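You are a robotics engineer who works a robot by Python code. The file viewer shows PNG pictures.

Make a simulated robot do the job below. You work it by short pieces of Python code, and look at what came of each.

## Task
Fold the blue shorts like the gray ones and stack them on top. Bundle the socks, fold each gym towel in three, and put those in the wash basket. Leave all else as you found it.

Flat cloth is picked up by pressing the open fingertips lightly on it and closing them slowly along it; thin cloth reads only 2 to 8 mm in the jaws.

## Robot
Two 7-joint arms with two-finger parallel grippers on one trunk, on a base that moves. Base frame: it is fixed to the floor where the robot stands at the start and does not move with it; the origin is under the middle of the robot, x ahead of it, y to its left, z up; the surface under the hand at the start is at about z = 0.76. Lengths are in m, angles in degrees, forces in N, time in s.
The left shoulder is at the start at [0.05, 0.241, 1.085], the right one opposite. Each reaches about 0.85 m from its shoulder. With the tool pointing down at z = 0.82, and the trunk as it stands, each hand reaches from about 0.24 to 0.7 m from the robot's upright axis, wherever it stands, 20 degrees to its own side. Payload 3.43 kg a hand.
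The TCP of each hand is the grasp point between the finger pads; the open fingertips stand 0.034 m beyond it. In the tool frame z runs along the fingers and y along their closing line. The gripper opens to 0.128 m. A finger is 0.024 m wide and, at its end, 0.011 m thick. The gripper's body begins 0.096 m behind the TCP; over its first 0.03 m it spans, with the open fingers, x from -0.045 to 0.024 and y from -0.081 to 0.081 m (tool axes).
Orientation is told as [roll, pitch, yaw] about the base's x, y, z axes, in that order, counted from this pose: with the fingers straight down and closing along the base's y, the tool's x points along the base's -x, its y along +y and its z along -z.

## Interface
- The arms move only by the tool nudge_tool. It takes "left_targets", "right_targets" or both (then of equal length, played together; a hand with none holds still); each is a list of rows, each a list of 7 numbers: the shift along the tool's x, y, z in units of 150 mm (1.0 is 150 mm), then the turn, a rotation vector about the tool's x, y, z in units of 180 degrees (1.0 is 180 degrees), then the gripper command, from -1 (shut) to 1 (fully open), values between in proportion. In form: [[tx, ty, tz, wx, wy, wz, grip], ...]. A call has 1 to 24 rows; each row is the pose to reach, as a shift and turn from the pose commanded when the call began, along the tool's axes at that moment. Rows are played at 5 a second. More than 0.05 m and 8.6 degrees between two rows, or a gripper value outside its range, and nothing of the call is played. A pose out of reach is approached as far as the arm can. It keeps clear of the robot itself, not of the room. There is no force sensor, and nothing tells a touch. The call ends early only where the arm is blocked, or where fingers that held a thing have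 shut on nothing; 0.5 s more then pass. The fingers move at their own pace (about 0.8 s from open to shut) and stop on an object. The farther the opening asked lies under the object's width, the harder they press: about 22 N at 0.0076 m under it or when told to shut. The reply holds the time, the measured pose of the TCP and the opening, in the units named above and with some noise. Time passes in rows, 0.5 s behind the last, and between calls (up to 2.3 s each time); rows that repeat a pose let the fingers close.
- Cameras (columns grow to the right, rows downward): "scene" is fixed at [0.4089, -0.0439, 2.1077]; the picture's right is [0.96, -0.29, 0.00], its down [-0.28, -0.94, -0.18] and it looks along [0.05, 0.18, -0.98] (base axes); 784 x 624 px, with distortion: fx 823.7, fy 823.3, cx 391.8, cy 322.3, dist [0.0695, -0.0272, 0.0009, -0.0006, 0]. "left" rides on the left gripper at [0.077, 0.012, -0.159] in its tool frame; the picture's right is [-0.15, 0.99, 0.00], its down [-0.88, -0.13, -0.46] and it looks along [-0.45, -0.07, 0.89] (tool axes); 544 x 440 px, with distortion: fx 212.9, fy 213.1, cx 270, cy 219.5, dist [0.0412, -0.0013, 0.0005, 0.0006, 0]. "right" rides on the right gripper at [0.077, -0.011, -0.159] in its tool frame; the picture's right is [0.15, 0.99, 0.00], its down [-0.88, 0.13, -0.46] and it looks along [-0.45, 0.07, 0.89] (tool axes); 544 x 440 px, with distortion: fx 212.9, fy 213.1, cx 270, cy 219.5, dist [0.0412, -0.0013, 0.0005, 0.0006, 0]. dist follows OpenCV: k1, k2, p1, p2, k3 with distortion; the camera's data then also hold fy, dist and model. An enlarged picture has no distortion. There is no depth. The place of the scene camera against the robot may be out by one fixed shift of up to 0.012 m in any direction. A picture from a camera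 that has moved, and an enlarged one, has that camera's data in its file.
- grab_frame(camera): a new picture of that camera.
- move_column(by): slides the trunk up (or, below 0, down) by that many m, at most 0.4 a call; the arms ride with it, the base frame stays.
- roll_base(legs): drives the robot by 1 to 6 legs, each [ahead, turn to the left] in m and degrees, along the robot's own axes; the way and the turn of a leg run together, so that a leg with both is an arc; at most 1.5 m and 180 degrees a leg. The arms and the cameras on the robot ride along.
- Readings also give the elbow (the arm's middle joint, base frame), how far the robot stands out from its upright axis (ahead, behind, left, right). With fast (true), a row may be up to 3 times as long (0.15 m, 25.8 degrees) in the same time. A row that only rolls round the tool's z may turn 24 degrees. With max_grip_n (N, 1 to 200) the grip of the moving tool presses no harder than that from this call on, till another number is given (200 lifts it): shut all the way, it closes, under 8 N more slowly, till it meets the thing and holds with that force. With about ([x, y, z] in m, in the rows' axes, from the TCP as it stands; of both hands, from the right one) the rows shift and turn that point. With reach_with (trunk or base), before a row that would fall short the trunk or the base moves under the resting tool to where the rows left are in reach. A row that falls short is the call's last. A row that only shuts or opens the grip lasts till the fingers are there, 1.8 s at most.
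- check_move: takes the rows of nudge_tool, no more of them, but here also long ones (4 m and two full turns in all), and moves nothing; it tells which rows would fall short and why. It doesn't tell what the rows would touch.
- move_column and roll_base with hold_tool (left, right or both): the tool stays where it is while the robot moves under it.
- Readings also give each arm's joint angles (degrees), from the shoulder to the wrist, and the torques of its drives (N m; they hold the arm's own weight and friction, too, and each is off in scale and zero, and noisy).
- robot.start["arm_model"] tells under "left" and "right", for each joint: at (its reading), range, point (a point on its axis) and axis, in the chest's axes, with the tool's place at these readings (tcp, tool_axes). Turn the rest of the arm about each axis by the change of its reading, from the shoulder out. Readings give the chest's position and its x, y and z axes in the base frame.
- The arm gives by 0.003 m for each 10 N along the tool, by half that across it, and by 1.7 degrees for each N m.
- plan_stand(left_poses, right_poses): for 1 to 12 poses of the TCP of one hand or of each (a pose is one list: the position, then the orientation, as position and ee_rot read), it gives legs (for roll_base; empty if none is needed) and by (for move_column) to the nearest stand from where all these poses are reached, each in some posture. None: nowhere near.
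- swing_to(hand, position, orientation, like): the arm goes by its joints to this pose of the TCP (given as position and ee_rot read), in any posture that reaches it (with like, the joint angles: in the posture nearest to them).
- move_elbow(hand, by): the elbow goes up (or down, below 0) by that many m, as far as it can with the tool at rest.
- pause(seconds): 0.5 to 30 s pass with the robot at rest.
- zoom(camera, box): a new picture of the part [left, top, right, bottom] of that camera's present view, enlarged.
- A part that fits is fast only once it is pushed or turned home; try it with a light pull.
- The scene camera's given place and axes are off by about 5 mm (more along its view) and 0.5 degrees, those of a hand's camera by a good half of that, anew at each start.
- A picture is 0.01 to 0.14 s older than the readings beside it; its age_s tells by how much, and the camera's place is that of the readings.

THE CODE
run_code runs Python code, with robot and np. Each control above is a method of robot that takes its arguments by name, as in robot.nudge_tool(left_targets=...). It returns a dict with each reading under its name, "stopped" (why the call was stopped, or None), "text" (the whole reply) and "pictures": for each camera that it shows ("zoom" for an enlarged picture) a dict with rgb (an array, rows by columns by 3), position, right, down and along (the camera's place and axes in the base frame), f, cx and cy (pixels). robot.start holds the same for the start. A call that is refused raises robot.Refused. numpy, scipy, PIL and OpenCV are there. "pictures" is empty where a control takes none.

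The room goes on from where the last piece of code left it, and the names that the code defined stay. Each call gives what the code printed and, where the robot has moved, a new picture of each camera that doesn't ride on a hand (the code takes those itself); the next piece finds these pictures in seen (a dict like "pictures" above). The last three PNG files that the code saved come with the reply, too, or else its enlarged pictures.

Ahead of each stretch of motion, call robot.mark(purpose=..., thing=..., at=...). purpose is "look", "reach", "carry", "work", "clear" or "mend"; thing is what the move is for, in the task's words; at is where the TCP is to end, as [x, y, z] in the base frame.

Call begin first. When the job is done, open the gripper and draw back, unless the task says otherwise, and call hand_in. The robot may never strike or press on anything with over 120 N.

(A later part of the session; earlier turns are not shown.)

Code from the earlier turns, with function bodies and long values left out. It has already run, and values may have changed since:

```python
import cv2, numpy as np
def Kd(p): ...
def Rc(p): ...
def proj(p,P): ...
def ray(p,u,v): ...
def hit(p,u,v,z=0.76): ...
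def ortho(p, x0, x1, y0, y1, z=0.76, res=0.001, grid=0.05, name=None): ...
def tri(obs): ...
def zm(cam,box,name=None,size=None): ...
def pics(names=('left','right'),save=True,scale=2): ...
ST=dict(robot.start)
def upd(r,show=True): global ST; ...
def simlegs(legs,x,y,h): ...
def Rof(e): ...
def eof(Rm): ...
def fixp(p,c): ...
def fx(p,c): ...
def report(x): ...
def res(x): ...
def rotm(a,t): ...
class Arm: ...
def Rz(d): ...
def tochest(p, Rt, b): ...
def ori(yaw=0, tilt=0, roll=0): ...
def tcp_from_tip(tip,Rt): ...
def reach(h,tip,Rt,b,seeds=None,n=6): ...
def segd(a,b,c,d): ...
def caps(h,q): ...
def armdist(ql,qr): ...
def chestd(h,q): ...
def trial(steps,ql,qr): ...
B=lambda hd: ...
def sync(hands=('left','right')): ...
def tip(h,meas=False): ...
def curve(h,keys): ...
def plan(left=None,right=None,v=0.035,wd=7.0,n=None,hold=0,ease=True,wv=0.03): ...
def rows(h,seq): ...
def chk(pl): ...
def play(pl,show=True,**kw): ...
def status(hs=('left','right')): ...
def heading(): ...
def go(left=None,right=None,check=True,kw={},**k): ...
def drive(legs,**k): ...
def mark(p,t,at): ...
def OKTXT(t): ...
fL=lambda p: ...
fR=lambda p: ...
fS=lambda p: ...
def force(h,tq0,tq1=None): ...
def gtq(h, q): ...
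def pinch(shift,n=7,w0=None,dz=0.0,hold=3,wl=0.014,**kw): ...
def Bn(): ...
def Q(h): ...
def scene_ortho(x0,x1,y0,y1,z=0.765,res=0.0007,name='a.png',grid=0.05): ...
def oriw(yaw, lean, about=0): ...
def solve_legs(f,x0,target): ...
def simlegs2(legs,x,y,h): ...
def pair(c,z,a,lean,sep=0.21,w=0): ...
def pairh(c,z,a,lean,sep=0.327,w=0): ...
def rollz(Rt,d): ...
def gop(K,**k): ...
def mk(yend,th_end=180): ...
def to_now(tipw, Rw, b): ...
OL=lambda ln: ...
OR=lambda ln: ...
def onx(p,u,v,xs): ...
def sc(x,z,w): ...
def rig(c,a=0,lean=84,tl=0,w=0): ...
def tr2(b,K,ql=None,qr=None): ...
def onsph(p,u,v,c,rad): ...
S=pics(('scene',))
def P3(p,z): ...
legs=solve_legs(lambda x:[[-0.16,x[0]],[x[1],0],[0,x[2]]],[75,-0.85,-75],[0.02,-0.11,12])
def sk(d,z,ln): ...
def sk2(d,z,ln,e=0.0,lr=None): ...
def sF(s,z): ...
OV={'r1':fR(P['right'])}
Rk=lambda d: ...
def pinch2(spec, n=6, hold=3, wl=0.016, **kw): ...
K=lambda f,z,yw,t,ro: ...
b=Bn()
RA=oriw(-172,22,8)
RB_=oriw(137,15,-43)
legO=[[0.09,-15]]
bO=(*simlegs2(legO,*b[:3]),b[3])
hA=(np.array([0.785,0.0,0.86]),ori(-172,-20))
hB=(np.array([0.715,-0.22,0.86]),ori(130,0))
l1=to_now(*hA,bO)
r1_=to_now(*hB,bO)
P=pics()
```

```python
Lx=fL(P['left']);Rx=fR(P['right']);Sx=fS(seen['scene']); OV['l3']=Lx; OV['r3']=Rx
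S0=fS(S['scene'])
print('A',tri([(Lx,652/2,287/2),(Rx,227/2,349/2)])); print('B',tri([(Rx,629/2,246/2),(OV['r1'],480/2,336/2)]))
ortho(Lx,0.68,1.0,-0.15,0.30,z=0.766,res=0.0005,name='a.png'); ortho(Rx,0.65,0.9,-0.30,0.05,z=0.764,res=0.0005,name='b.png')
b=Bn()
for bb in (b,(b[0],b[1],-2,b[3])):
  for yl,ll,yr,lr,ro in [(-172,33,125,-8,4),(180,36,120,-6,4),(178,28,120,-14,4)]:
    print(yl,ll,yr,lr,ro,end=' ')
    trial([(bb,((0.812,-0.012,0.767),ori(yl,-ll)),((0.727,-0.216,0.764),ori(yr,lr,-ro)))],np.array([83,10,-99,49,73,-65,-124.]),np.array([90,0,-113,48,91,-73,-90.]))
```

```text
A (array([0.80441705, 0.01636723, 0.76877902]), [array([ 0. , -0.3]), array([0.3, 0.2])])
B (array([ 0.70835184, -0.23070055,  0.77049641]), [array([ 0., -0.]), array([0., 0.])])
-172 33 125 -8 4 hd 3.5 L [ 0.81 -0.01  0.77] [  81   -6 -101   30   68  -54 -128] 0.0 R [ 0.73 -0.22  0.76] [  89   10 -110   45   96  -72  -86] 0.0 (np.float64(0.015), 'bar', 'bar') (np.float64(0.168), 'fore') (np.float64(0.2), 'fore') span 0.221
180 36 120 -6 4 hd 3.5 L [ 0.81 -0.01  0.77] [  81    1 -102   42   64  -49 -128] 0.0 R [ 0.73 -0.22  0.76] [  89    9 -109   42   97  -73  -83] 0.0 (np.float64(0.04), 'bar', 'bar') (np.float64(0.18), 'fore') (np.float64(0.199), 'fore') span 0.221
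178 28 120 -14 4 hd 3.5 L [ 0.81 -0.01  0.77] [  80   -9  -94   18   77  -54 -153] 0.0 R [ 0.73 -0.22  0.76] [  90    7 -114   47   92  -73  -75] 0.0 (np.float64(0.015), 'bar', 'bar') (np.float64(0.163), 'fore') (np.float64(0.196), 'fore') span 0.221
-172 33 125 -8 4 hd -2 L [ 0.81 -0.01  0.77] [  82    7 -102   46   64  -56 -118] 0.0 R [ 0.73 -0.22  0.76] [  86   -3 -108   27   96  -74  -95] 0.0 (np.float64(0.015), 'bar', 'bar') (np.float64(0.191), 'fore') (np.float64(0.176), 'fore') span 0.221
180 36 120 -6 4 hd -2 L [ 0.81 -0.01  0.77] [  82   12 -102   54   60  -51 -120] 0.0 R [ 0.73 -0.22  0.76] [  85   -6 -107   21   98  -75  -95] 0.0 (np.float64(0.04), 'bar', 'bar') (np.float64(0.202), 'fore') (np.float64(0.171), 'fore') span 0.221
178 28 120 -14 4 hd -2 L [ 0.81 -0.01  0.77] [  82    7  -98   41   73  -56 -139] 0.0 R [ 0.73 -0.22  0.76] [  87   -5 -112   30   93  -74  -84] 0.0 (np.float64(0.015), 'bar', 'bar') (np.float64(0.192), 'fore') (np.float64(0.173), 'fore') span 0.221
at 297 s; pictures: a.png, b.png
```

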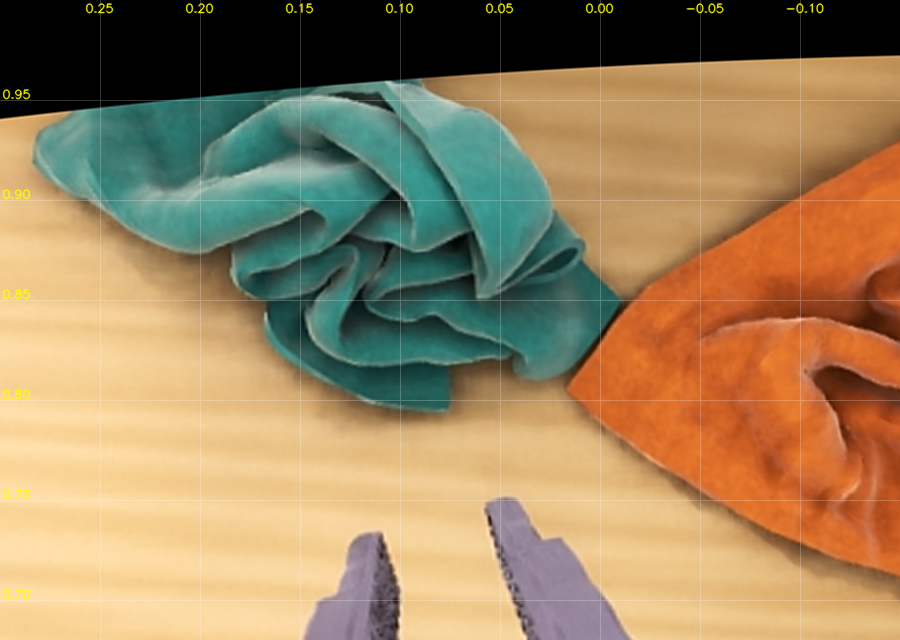

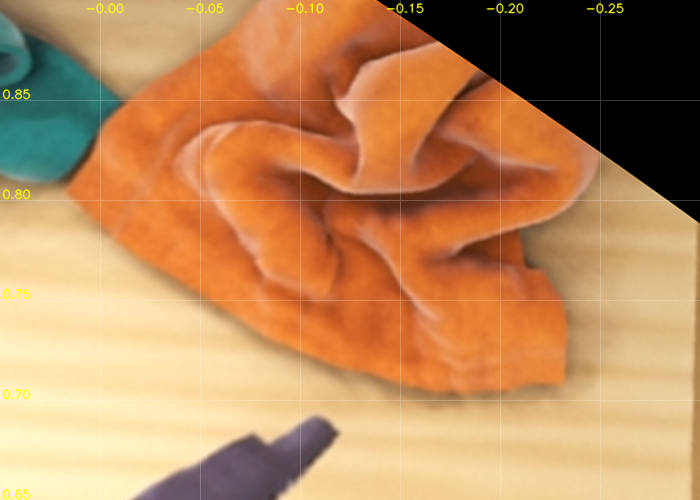

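```python
RA=ori(180,-35); RB_=ori(127,-6,-2)
mark('reach','orange gym towel',[0.734,-0.21,0.796])
gop([(((0.805,-0.012,0.805),RA,0.036),((0.732,-0.208,0.805),RB_,0.036)),
     (((0.812,-0.017,0.783),RA,0.036),((0.734,-0.21,0.778),RB_,0.036)),
     (((0.812,-0.017,0.7675),RA,0.036),((0.734,-0.21,0.762),RB_,0.036))],v=0.022)
P=pics()
```

```text
left tip [ 0.8123 -0.0169  0.7702] err mm [0.3 0.1 2.7] rot [0.1, 35.3, 180.0] w 0.0349 q [79, 0, -96, 40, 62, -51, -132] tq [15.7, -0.85, 2.31, 0.6, 0.08, 0.33, 0.06]
right tip [ 0.7342 -0.2098  0.7648] err mm [0.2 0.2 2.8] rot [-2.2, 6.2, 126.8] w 0.0363 q [87, 4, -109, 31, 99, -75, -96] tq [15.5, -0.61, 2.82, -0.75, 0.01, 0.06, 0.11]
t 299.8 chest [0.0692, -0.0996, 1.1126] hd 3.5
at 300 s; pictures: scene, left.png, right.png
```

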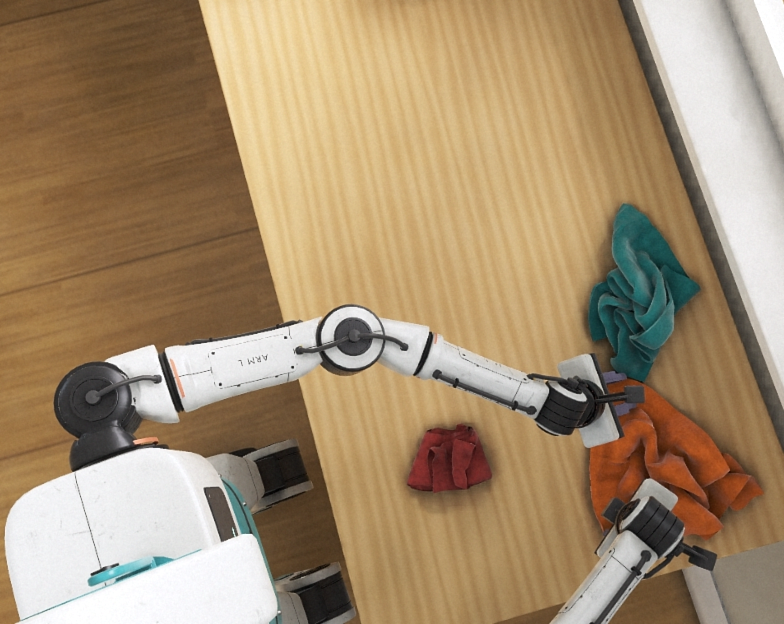

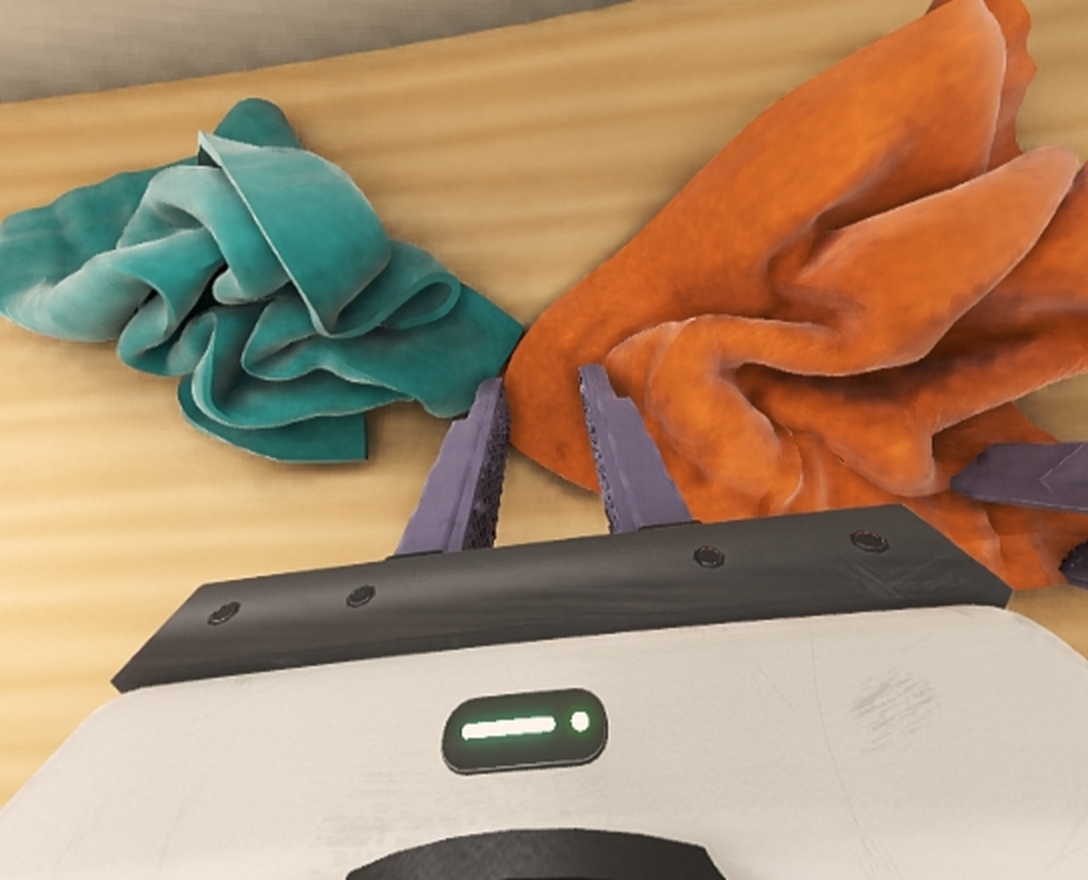

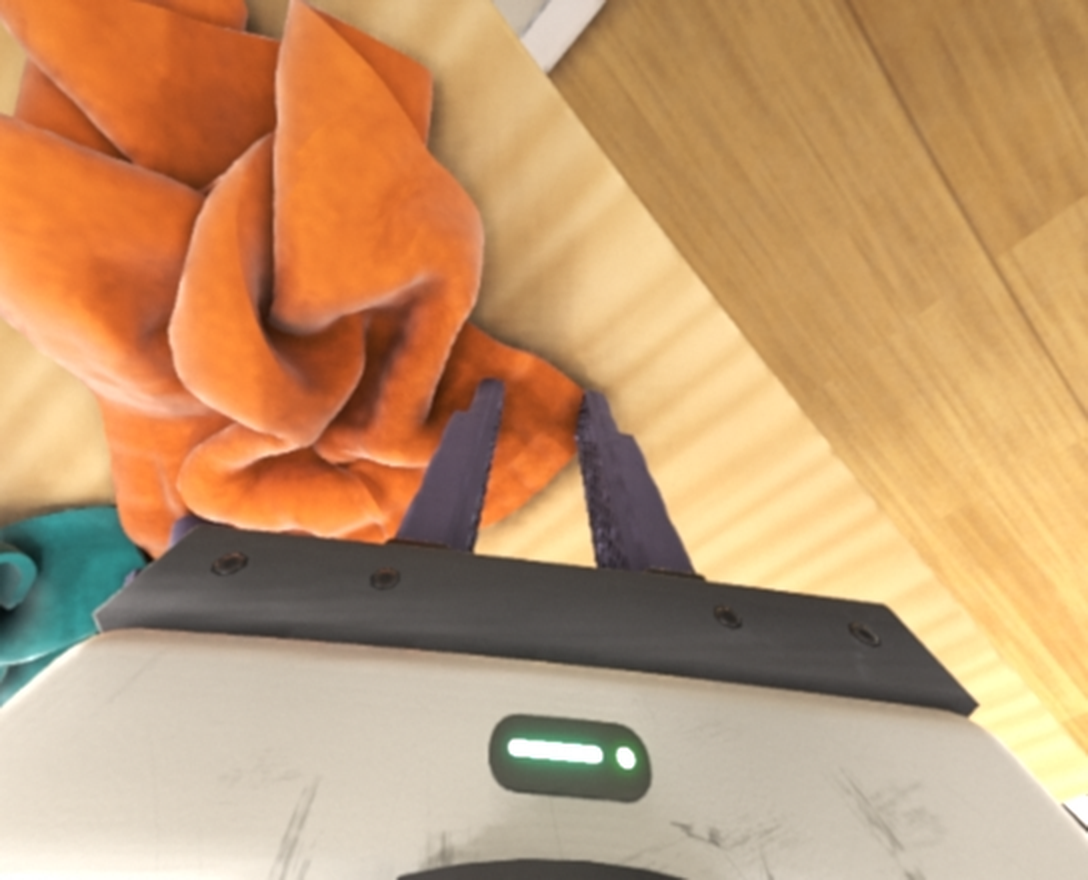

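```python
OV['l4']=fL(P['left']); OV['l4z']=fL(zm('left',(0,30,280,250)))
pinch2({'left':((0.812,-0.028,0.7675),RA),'right':((0.7425,-0.2035,0.762),RB_)},n=6,wl=0.014,max_grip_n=16)
P=pics()
```

```text
left tip [ 0.8126 -0.0279  0.7701] err mm [0.6 0.1 2.6] rot [0.0, 35.5, 179.8] w 0.005 q [79, -2, -96, 38, 62, -51, -132] tq [15.01, -1.18, 2.58, 0.93, 0.17, 0.35, -0.01]
right tip [ 0.7427 -0.2035  0.7648] err mm [ 0.2 -0.   2.8] rot [-2.1, 5.8, 126.8] w 0.0027 q [85, -2, -107, 18, 100, -77, -102] tq [16.0, -0.48, 1.93, -1.28, -0.06, 0.16, 0.04]
t 302.6 chest [0.0691, -0.0994, 1.1123] hd 3.5
at 303 s; pictures: scene, left.png, right.png
```

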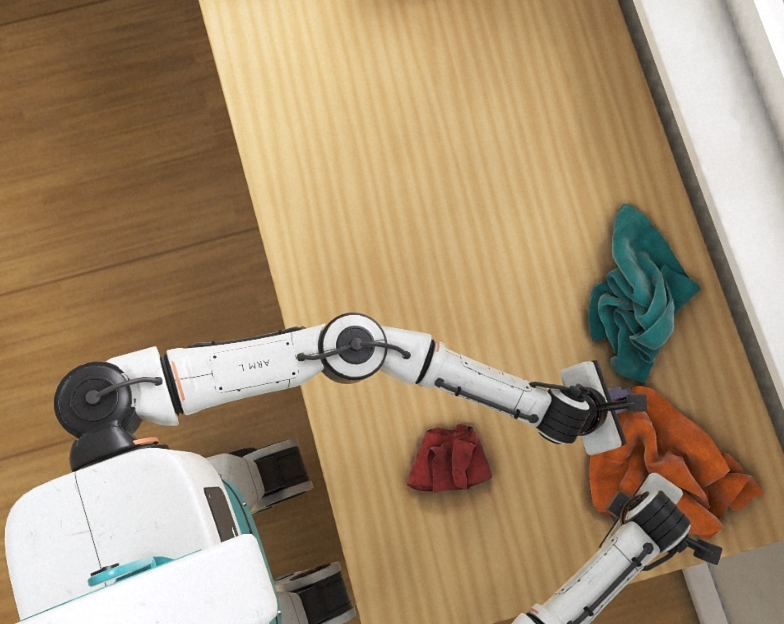

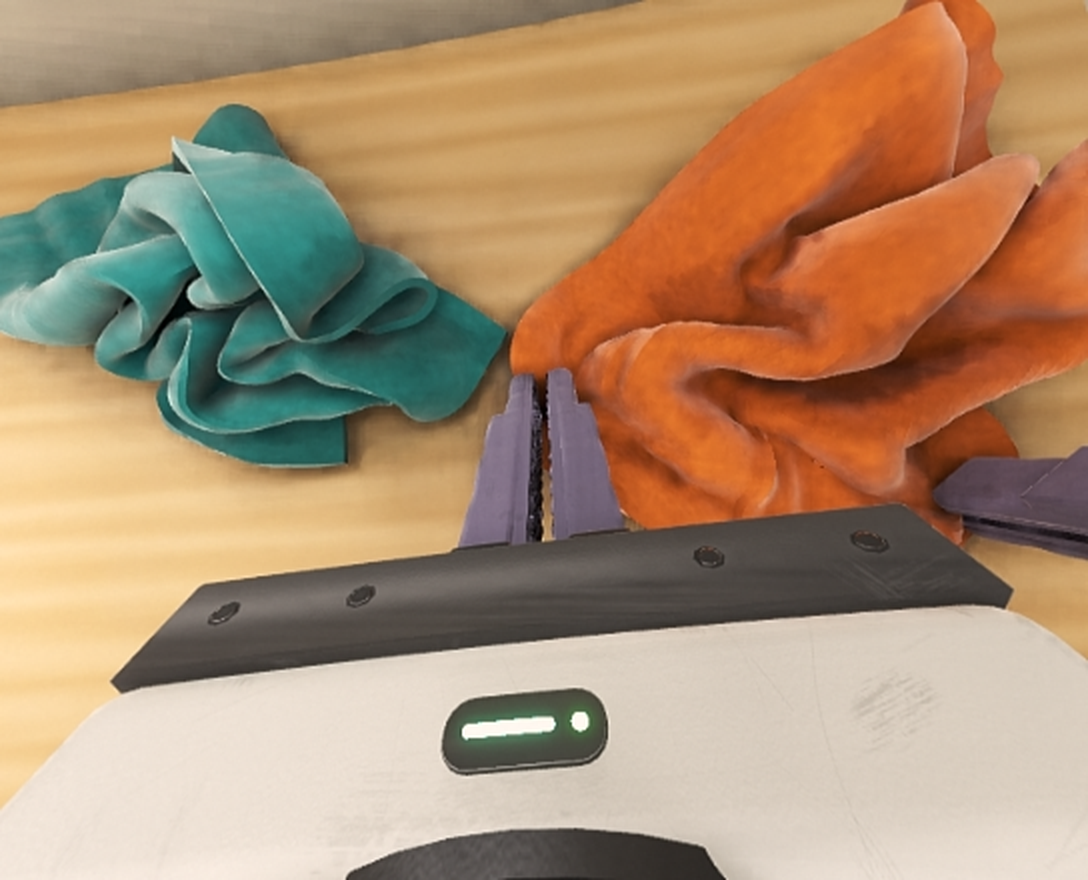

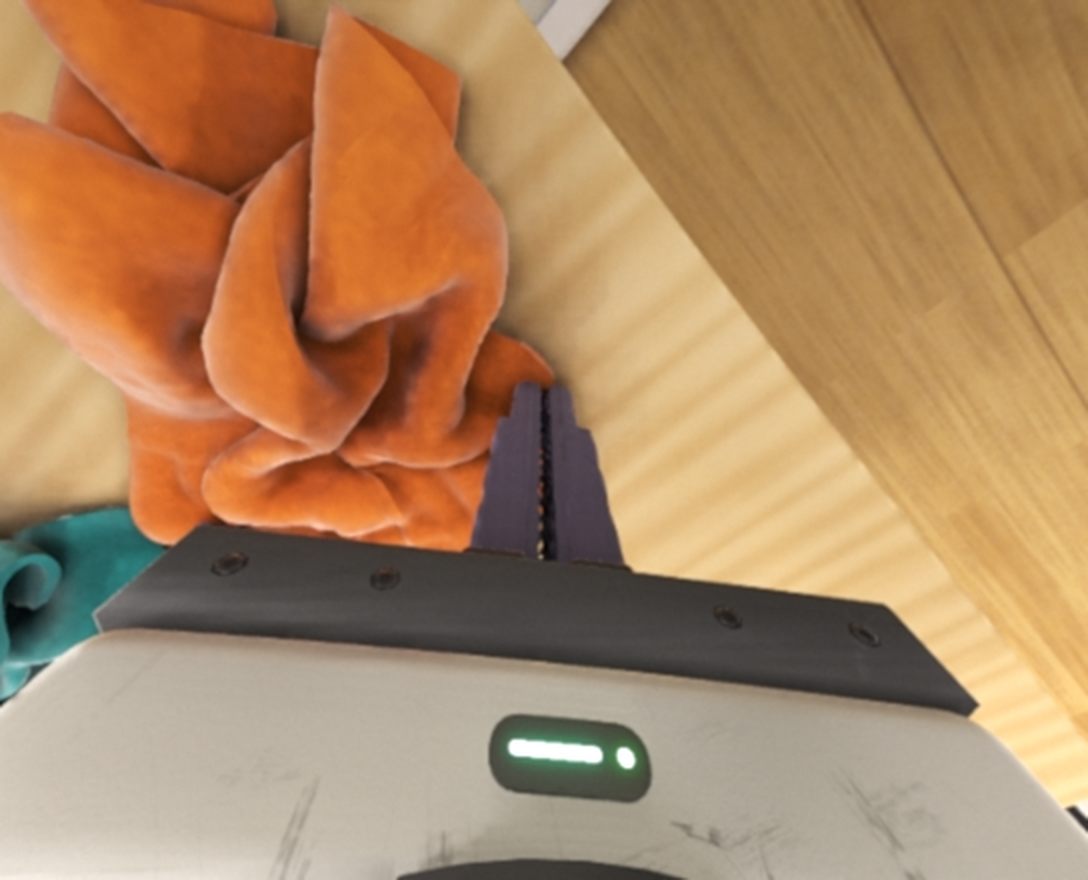

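```python
zm('right',(225,160,320,290),'a.png',1.5); zm('left',(440,200,544,290),'b.png',1.5)
```

```text
at 303 s; pictures: a.png, b.png
```

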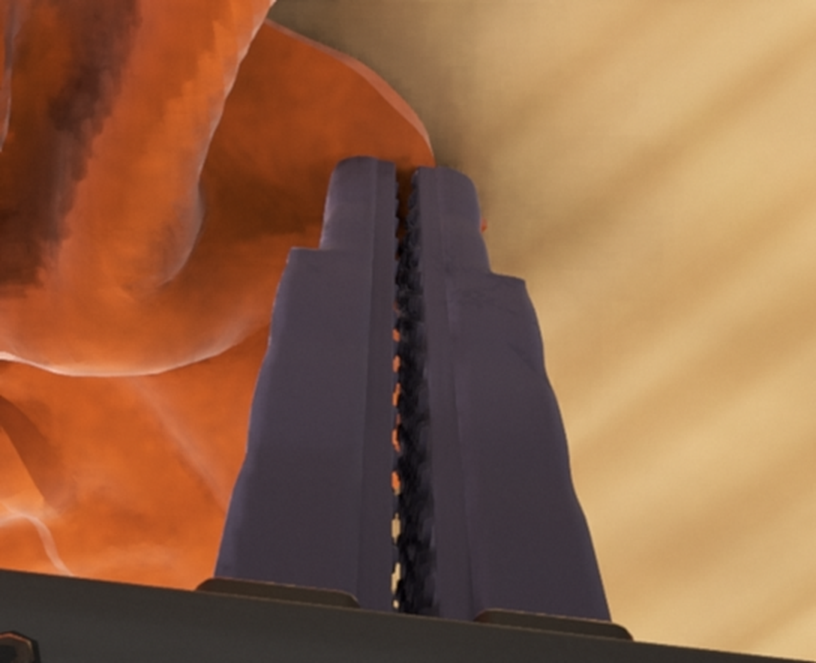

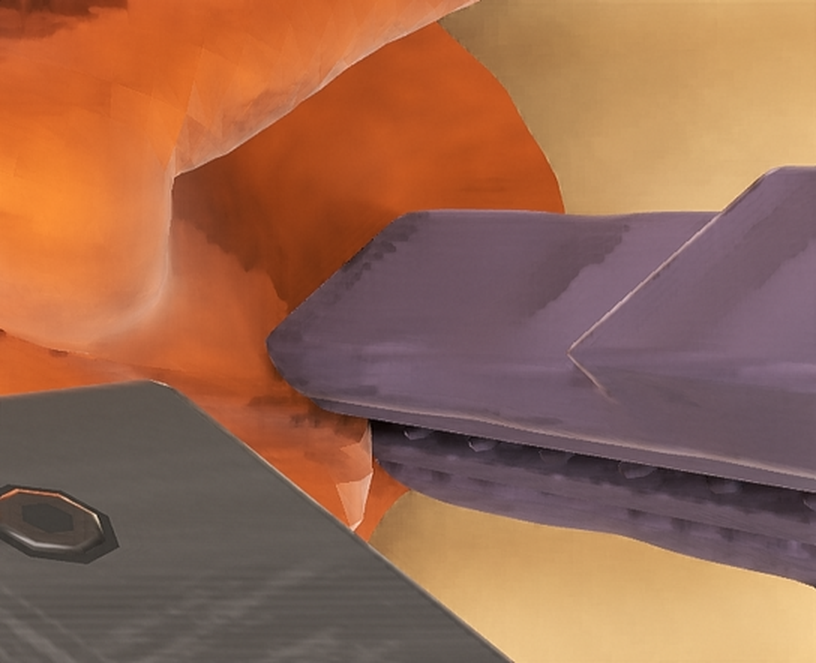

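```python
mark('work','orange gym towel',[0.69,-0.21,1.30])
k1=(((0.806,-0.026,0.80),ori(-174,-33),0),((0.738,-0.207,0.797),ori(123,-5,-6),0))
k2=(((0.775,-0.018,0.90),oriw(-135,32,0),0),((0.728,-0.211,0.90),oriw(102,24,0),0))
k3=pair((0.735,-0.113),1.02,-5,42,sep=0.20)
ql=np.array(ST['left_joint angles']);qr=np.array(ST['right_joint angles']);b=Bn()
trial([(b,k[0][:2],k[1][:2]) for k in (k1,k2,k3,pair((0.70,-0.11),1.3,0,60,sep=0.2))],ql,qr)
gop([k1,k2,k3],v=0.028)
P=pics()
```

```text
hd 3.5 L [ 0.81 -0.03  0.8 ] [  83   -4  -95   36   63  -59 -128] 0.0 R [ 0.74 -0.21  0.8 ] [  91    9 -107   41   99  -74  -88] 0.0 (np.float64(0.015), 'bar', 'bar') (np.float64(0.173), 'fore') (np.float64(0.199), 'fore') span 0.193
hd 3.5 L [ 0.78 -0.02  0.9 ] [ 90   8 -86  58  64 -72 -85] 0.0 R [ 0.73 -0.21  0.9 ] [ 104   25 -106   77   85  -69  -45] 0.0 (np.float64(0.052), 'bar', 'bar') (np.float64(0.196), 'fore') (np.float64(0.226), 'fore') span 0.199
hd 3.5 L [ 0.74 -0.01  1.02] [ 93  18 -74  80  57 -81 -38] 0.0 R [ 0.73 -0.21  1.02] [ 115   30 -104   93   71  -75  -15] 0.0 (np.float64(0.11), 'bar', 'bar') (np.float64(0.214), 'fore') (np.float64(0.21), 'fore') span 0.2
hd 3.5 L [ 0.7  -0.01  1.3 ] [118  13 -66  75  58 -92 -38] 0.0 R [ 0.7  -0.21  1.3 ] [135  28 -93  84  76 -82 -31] 0.0 (np.float64(0.11), 'bar', 'bar') (np.float64(0.166), 'fore') (np.float64(0.154), 'fore') span 0.2
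left tip [ 0.7437 -0.0134  1.0198] err mm [-0.1  0.  -0.2] rot [42.0, 0.2, -95.2] w 0.0046 q [97, 19, -80, 80, 60, -78, -36] tq [16.99, 0.22, 5.56, -0.42, -0.58, 0.55, -0.05]
right tip [ 0.7264 -0.2125  1.0198] err mm [ 0.1  0.1 -0.2] rot [-42.0, 0.2, 85.0] w 0.0025 q [123, 27, -115, 93, 77, -67, -12] tq [13.83, -0.25, 6.46, -2.88, -0.7, 0.11, 0.05]
t 306.1 chest [0.0701, -0.0997, 1.113] hd 3.5
at 307 s; pictures: scene, left.png, right.png
```

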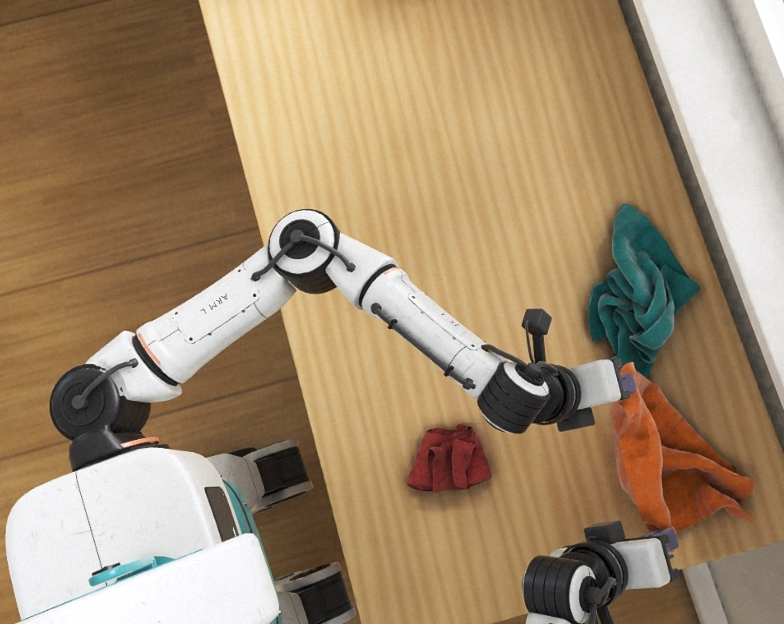

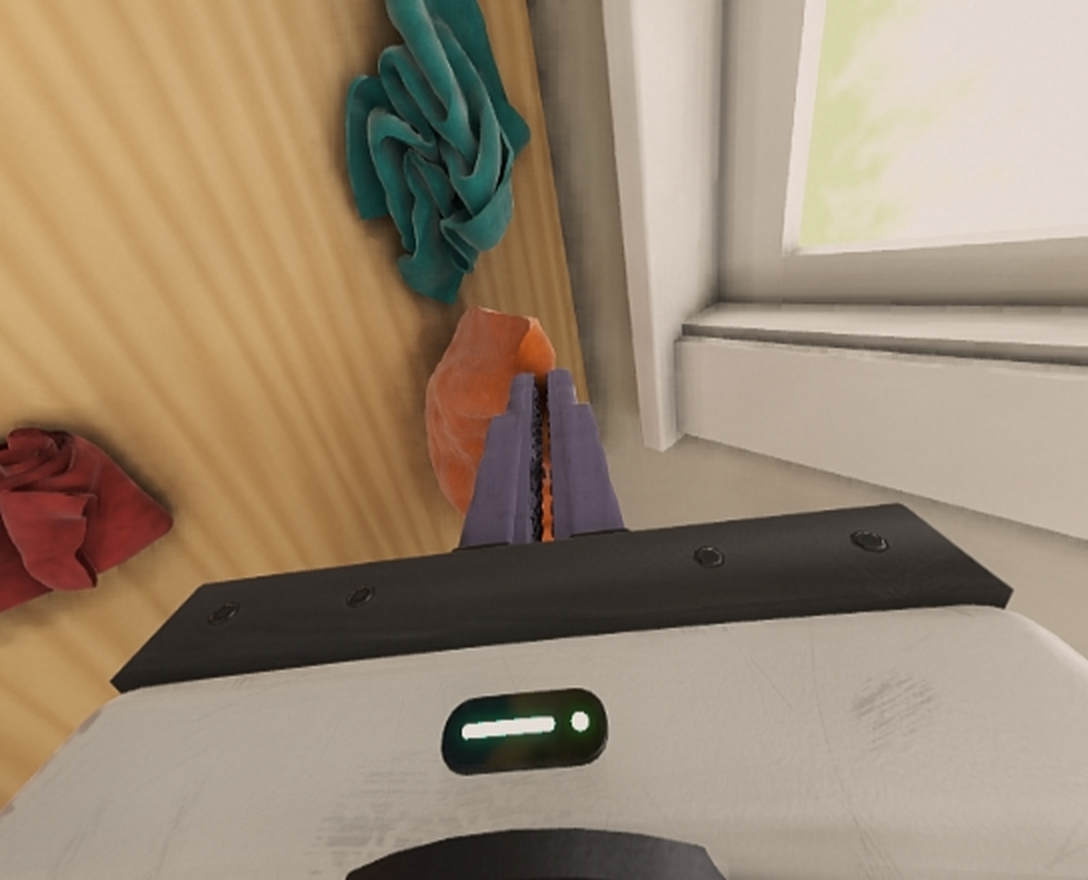

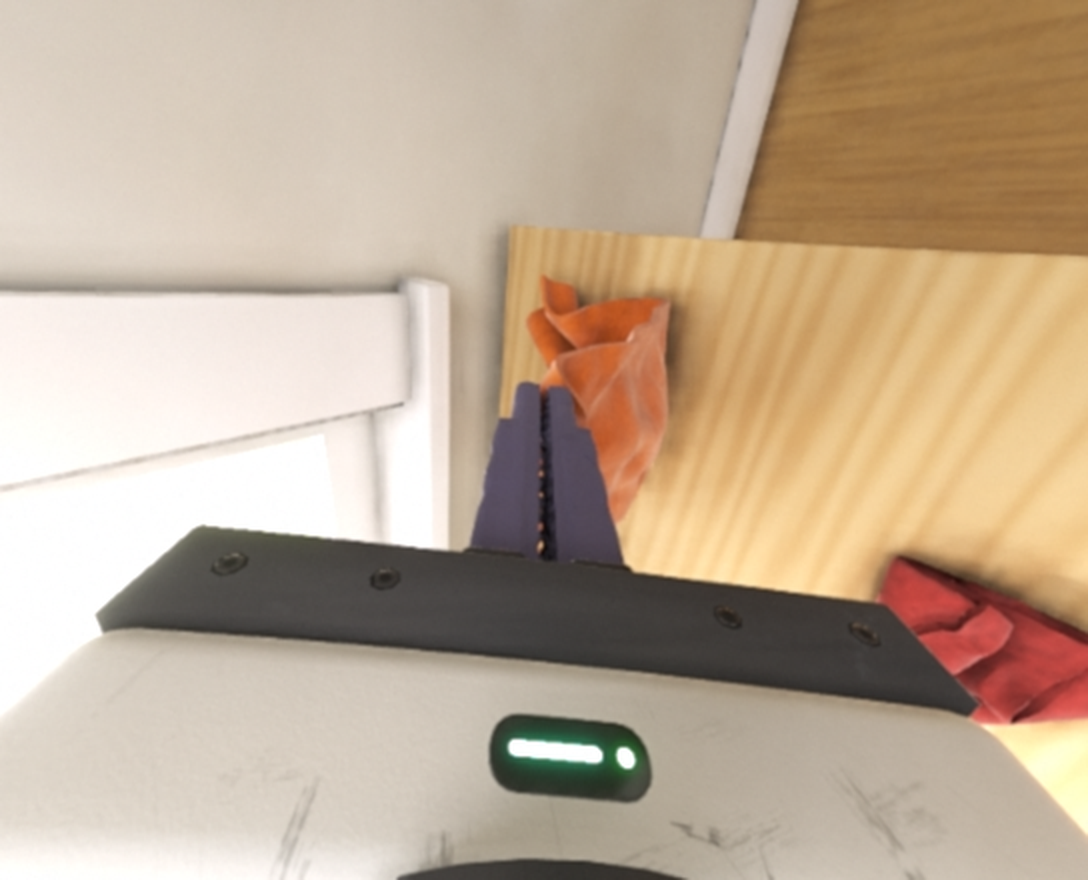

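```python
Z=fS(zm('scene',(570,340,780,560),'a.png',1.3))
ortho(Z,0.62,0.85,-0.28,0.05,z=1.0,res=0.0005,name='b.png')
```

```text
at 307 s; pictures: a.png, b.png
```

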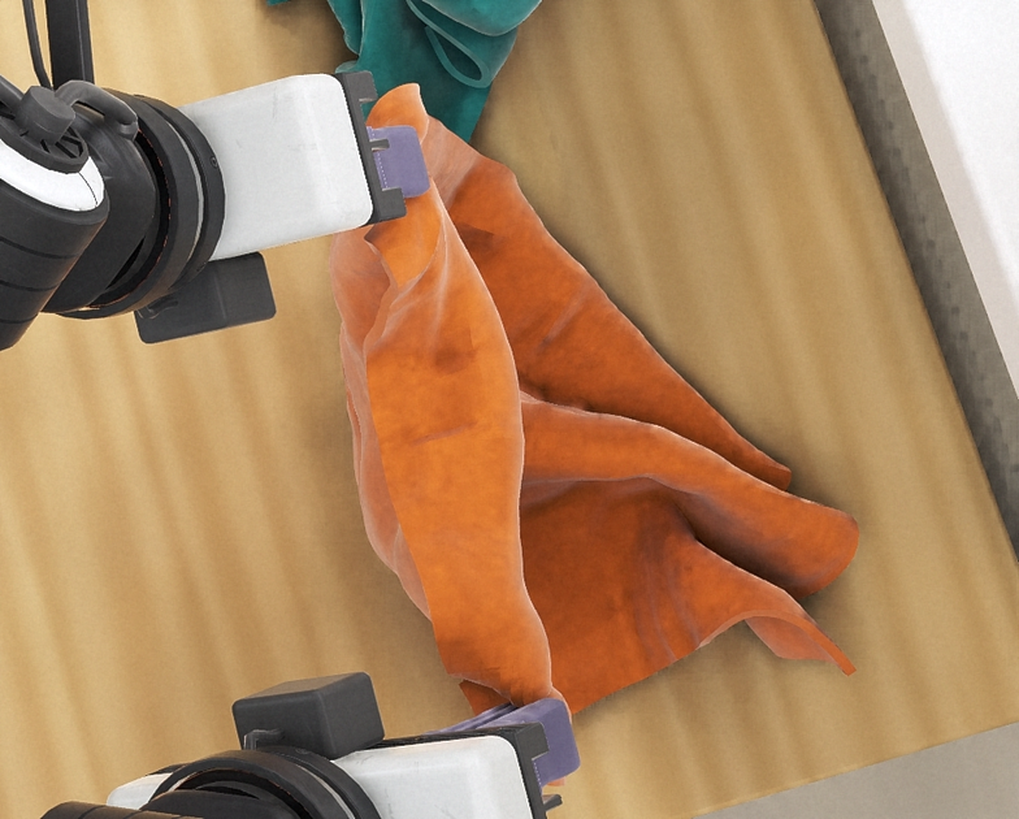

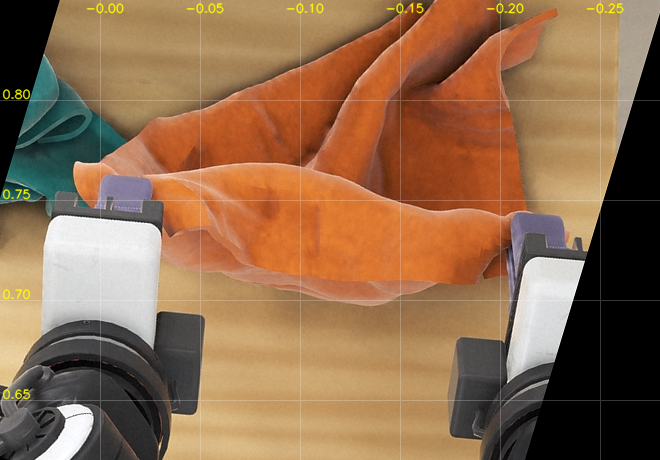

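```python
gop([pair((0.72,-0.11),1.17,0,48,sep=0.21),pair((0.69,-0.10),1.29,3.5,52,sep=0.214)],v=0.035)
P=pics()
```

```text
left tip [0.6835 0.0069 1.2905] err mm [0.1 0.1 0.5] rot [52.0, 0.0, -86.5] w 0.0046 q [122, 13, -70, 69, 67, -97, -38] tq [13.7, 1.08, 3.73, -1.56, -0.92, 0.77, 0.05]
right tip [ 0.6963 -0.2075  1.2901] err mm [-0.3 -0.7  0.1] rot [-52.1, -0.2, 93.8] w 0.0025 q [141, 26, -102, 77, 92, -78, -40] tq [12.1, 0.32, 4.66, -3.24, -0.65, 0.63, 0.06]
t 309.1 chest [0.0701, -0.0999, 1.1123] hd 3.5
at 310 s; pictures: scene, left.png, right.png
```

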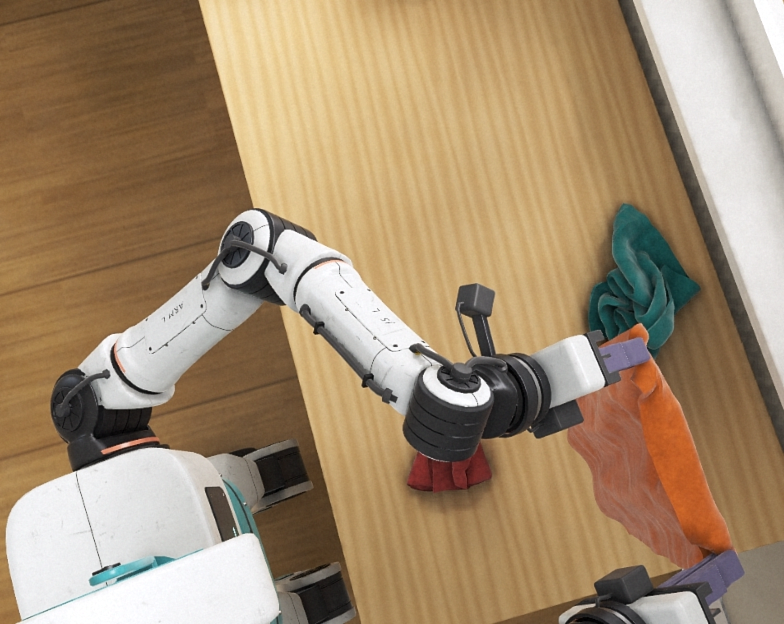

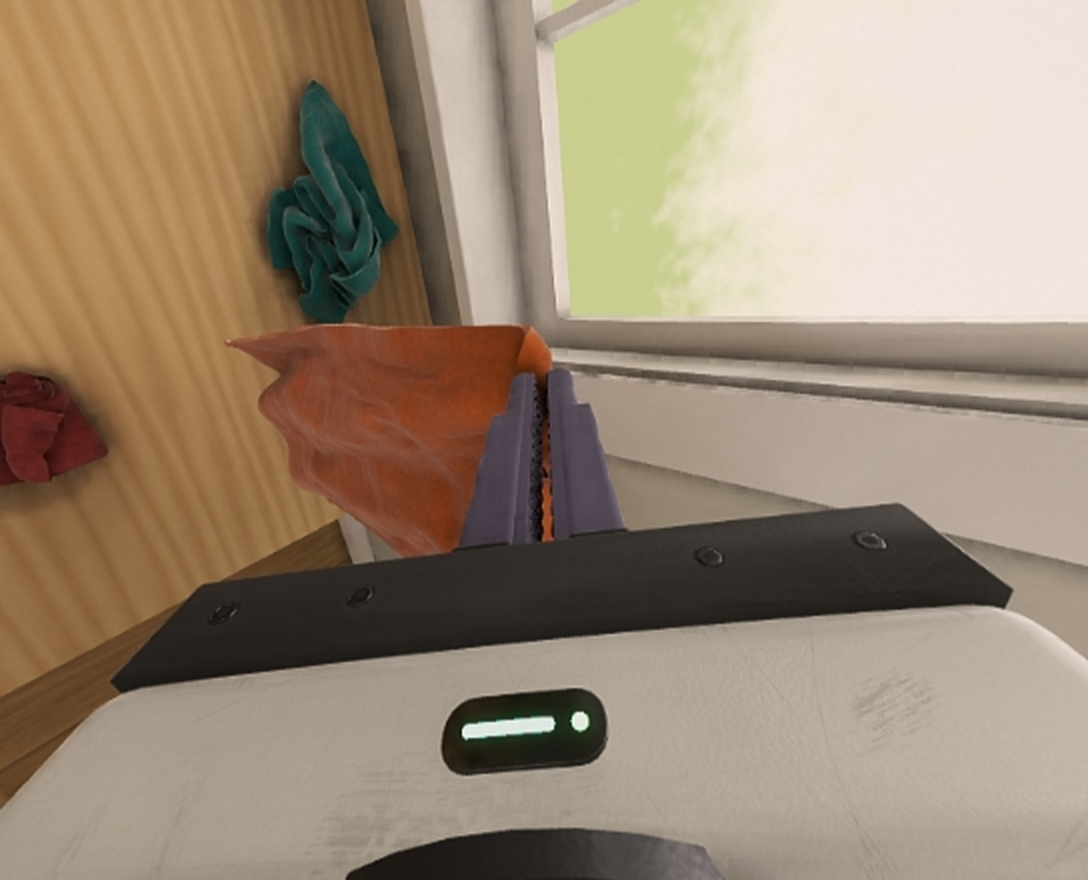

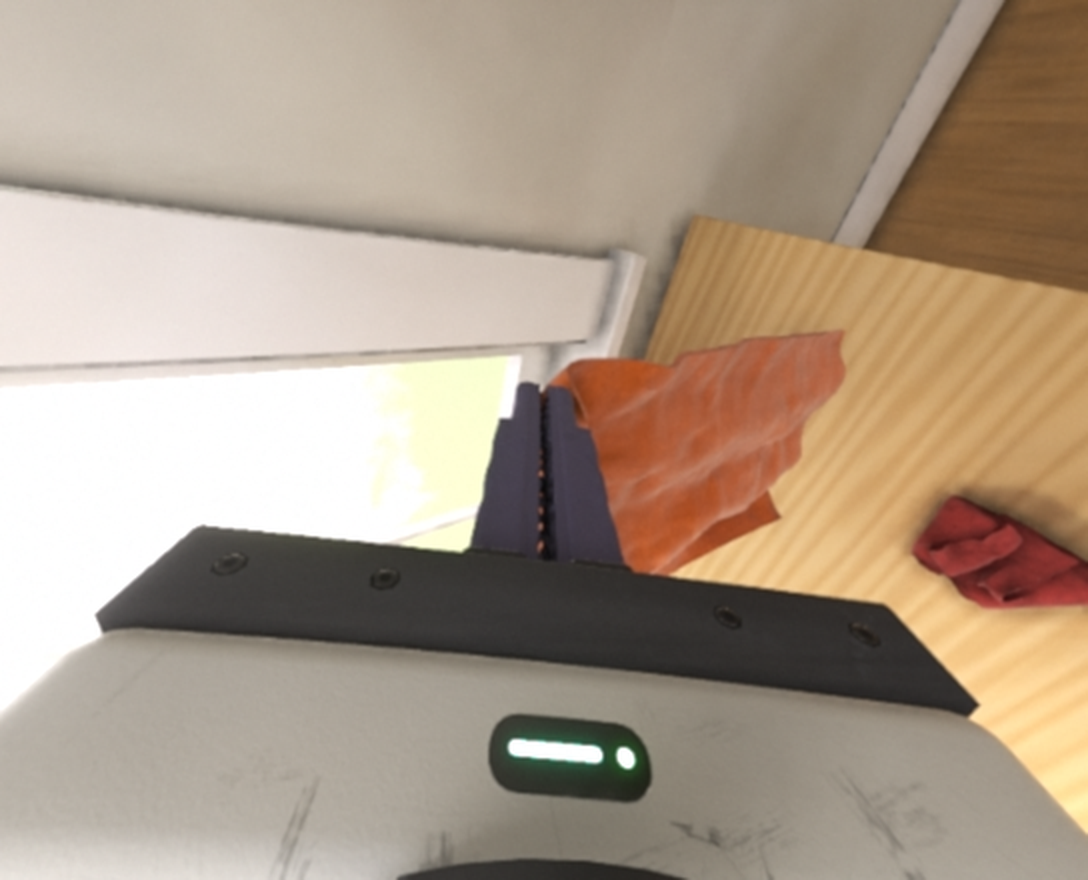

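```python
Lx=fL(P['left']);Rx=fR(P['right']);Sx=fS(seen['scene'])
print('left bottom',tri([(Lx,224/2,342/2),(Rx,780/2,517/2)]))
print('right bottom',tri([(Rx,845/2,331/2),(Sx,601,512)]))
Z=fS(zm('scene',(540,300,780,600),'a.png',1.3))
```

```text
left bottom (array([0.68093485, 0.01031595, 0.85646895]), [array([-1.6,  0.4]), array([-1.2, -0.5])])
right bottom (array([ 0.74644964, -0.19900431,  0.69555553]), [array([5.9, 3.2]), array([10.4, -0.3])])
at 312 s; pictures: a.png
```

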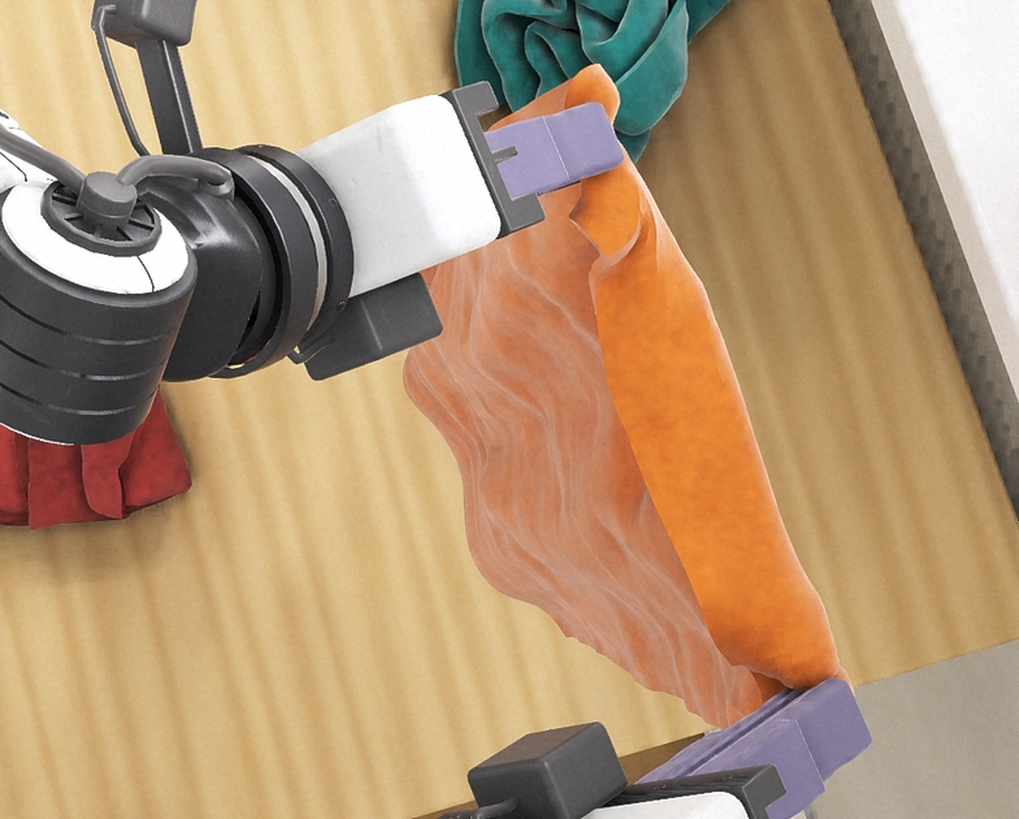

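```python
print(onx(Rx,845/2,331/2,0.70) if 'onx' in globals() else '')
legs=solve_legs(lambda x:[[-0.16,x[0]],[x[1],0],[0,x[2]]],[-66,-0.3,62],[-0.11,0.27,0]); print(legs)
mark('carry','orange gym towel',[0.51,0.27,1.31])
drive(legs)
P=pics()
```

```text
Traceback (most recent call last):
  File "code110", line 1, in <module>
    print(onx(Rx,845/2,331/2,0.70) if 'onx' in globals() else '')
          ~~~^^^^^^^^^^^^^^^^^^^^^
  File "code63", line 4, in onx
    r=ray(p,u,v); return [np.round(p['position']+r*(x-p['position'][0])/r[0],3).tolist() for x in xs]
                                                                                                  ^^
TypeError: 'float' object is not iterable
at 312 s; pictures: none, as the robot has not moved
```

```python
print(onx(Rx,845/2,331/2,[0.68,0.70,0.72]))
legs=solve_legs(lambda x:[[-0.16,x[0]],[x[1],0],[0,x[2]]],[-66,-0.3,62],[-0.11,0.27,0]); print(legs)
mark('carry','orange gym towel',[0.51,0.27,1.31])
drive(legs)
P=pics()
```

```text
[[0.68, -0.24, 0.988], [0.7, -0.231, 0.918], [0.72, -0.222, 0.848]]
[[-0.16, -80.95], [-0.2884, 0.0], [0.0, 77.45]]
stopped None
left tip [0.5158 0.3183 1.2898] err mm [0. 0. 0.] rot [51.8, 0.0, -92.0] w 0.0046 q [122, 13, -70, 69, 66, -97, -38] tq [14.42, 1.12, 3.62, -1.62, -0.82, 0.6, 0.05]
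right tip [0.5081 0.1044 1.2903] err mm [0. 0. 0.] rot [-52.0, -0.2, 88.2] w 0.0025 q [141, 26, -101, 76, 92, -78, -40] tq [12.36, 0.14, 5.55, -3.17, -0.6, 0.62, 0.03]
t 321.1 chest [-0.1053, 0.2722, 1.1123] hd -2.1
at 322 s; pictures: scene, left.png, right.png
```

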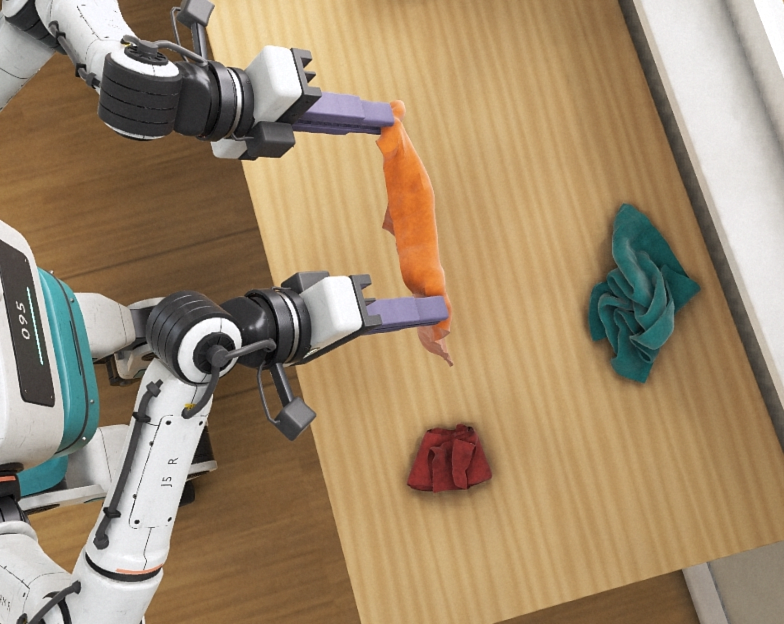

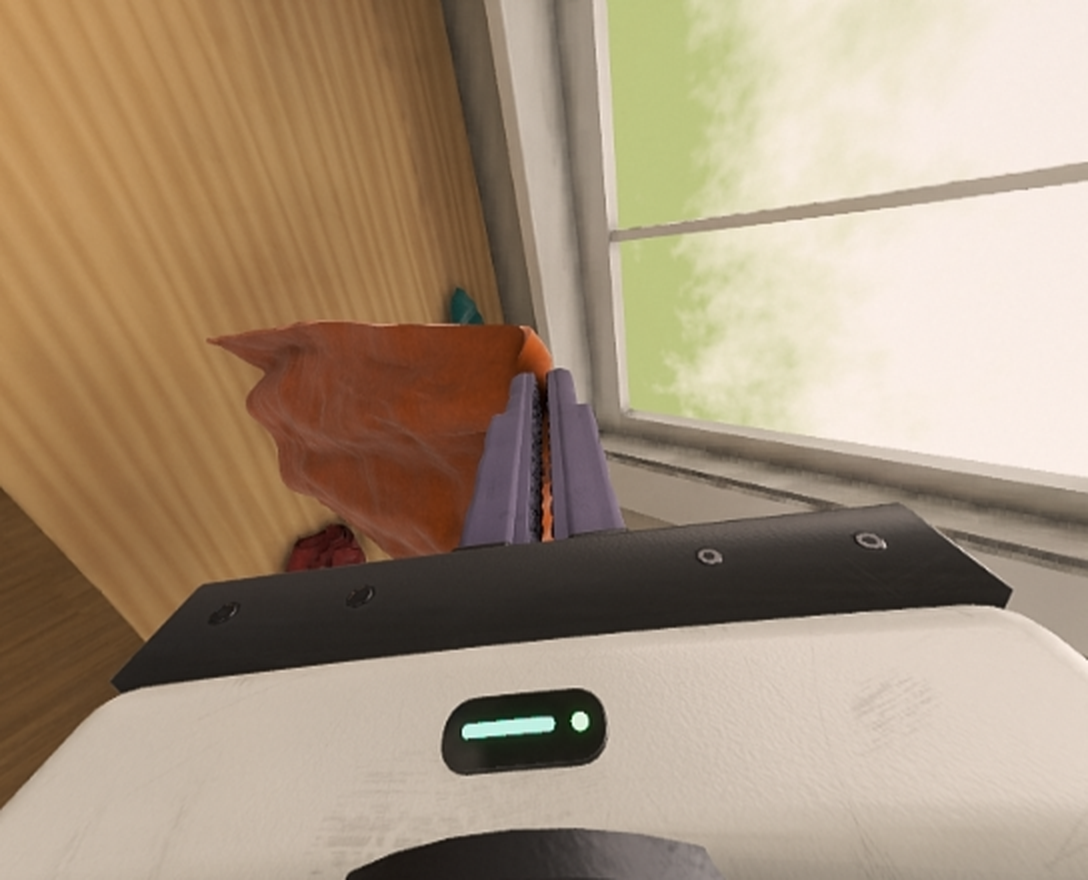

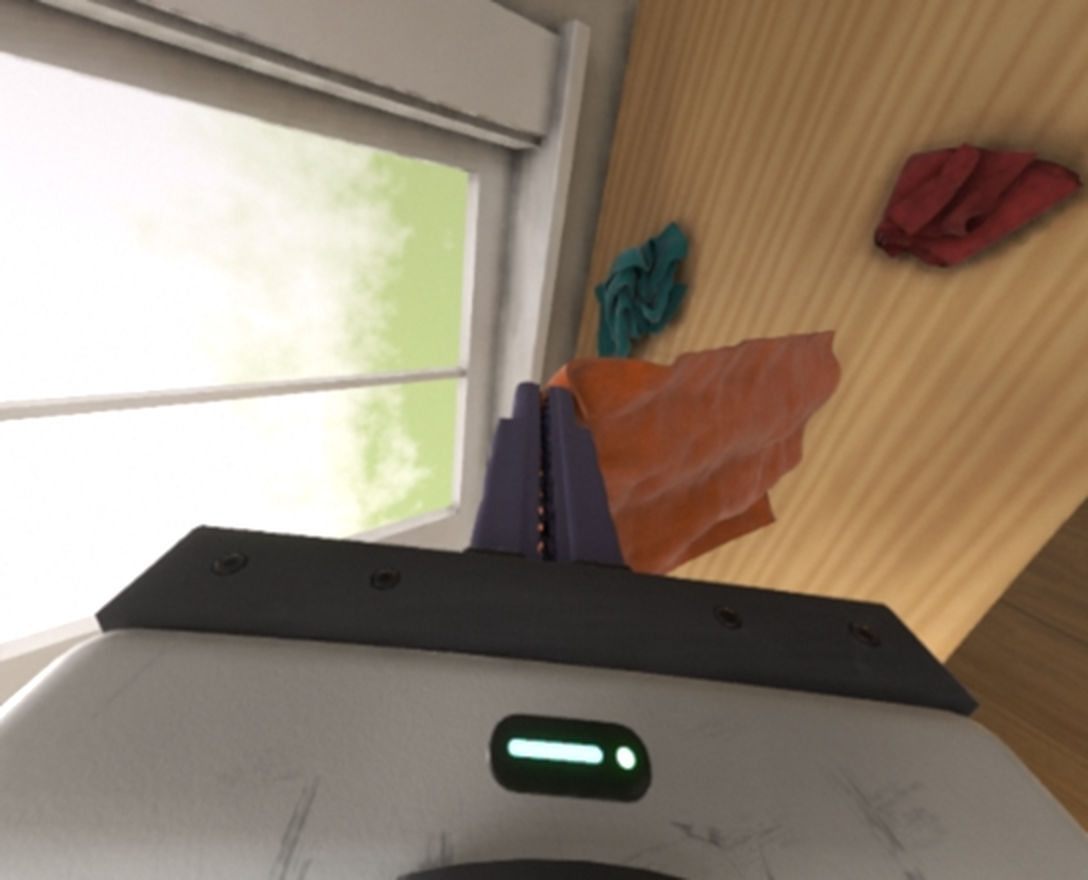

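```python
Lx=fL(P['left']);Rx=fR(P['right']);Sx=fS(seen['scene'])
print('left bottom',tri([(Lx,207/2,341/2),(Rx,775/2,520/2)]), tri([(Lx,207/2,341/2),(Rx,775/2,520/2),(Sx,382,231)]))
print('right bottom',tri([(Rx,835/2,331/2),(Sx,452,366)]))
Z=fS(zm('scene',(320,80,520,390),'a.png',1.3))
print(ST['clock'])
```

```text
left bottom (array([0.50645677, 0.32738972, 0.86199374]), [array([ 3.3, -0.6]), array([2.3, 1.1])]) (array([0.50662525, 0.32785283, 0.86230052]), [array([ 3.3, -0.9]), array([2.1, 1.3]), array([-0.1,  0.7])])
right bottom (array([0.55572786, 0.09807508, 0.79193649]), [array([-0.4,  0.7]), array([0.3, 1.1])])
321.1
at 324 s; pictures: a.png
```

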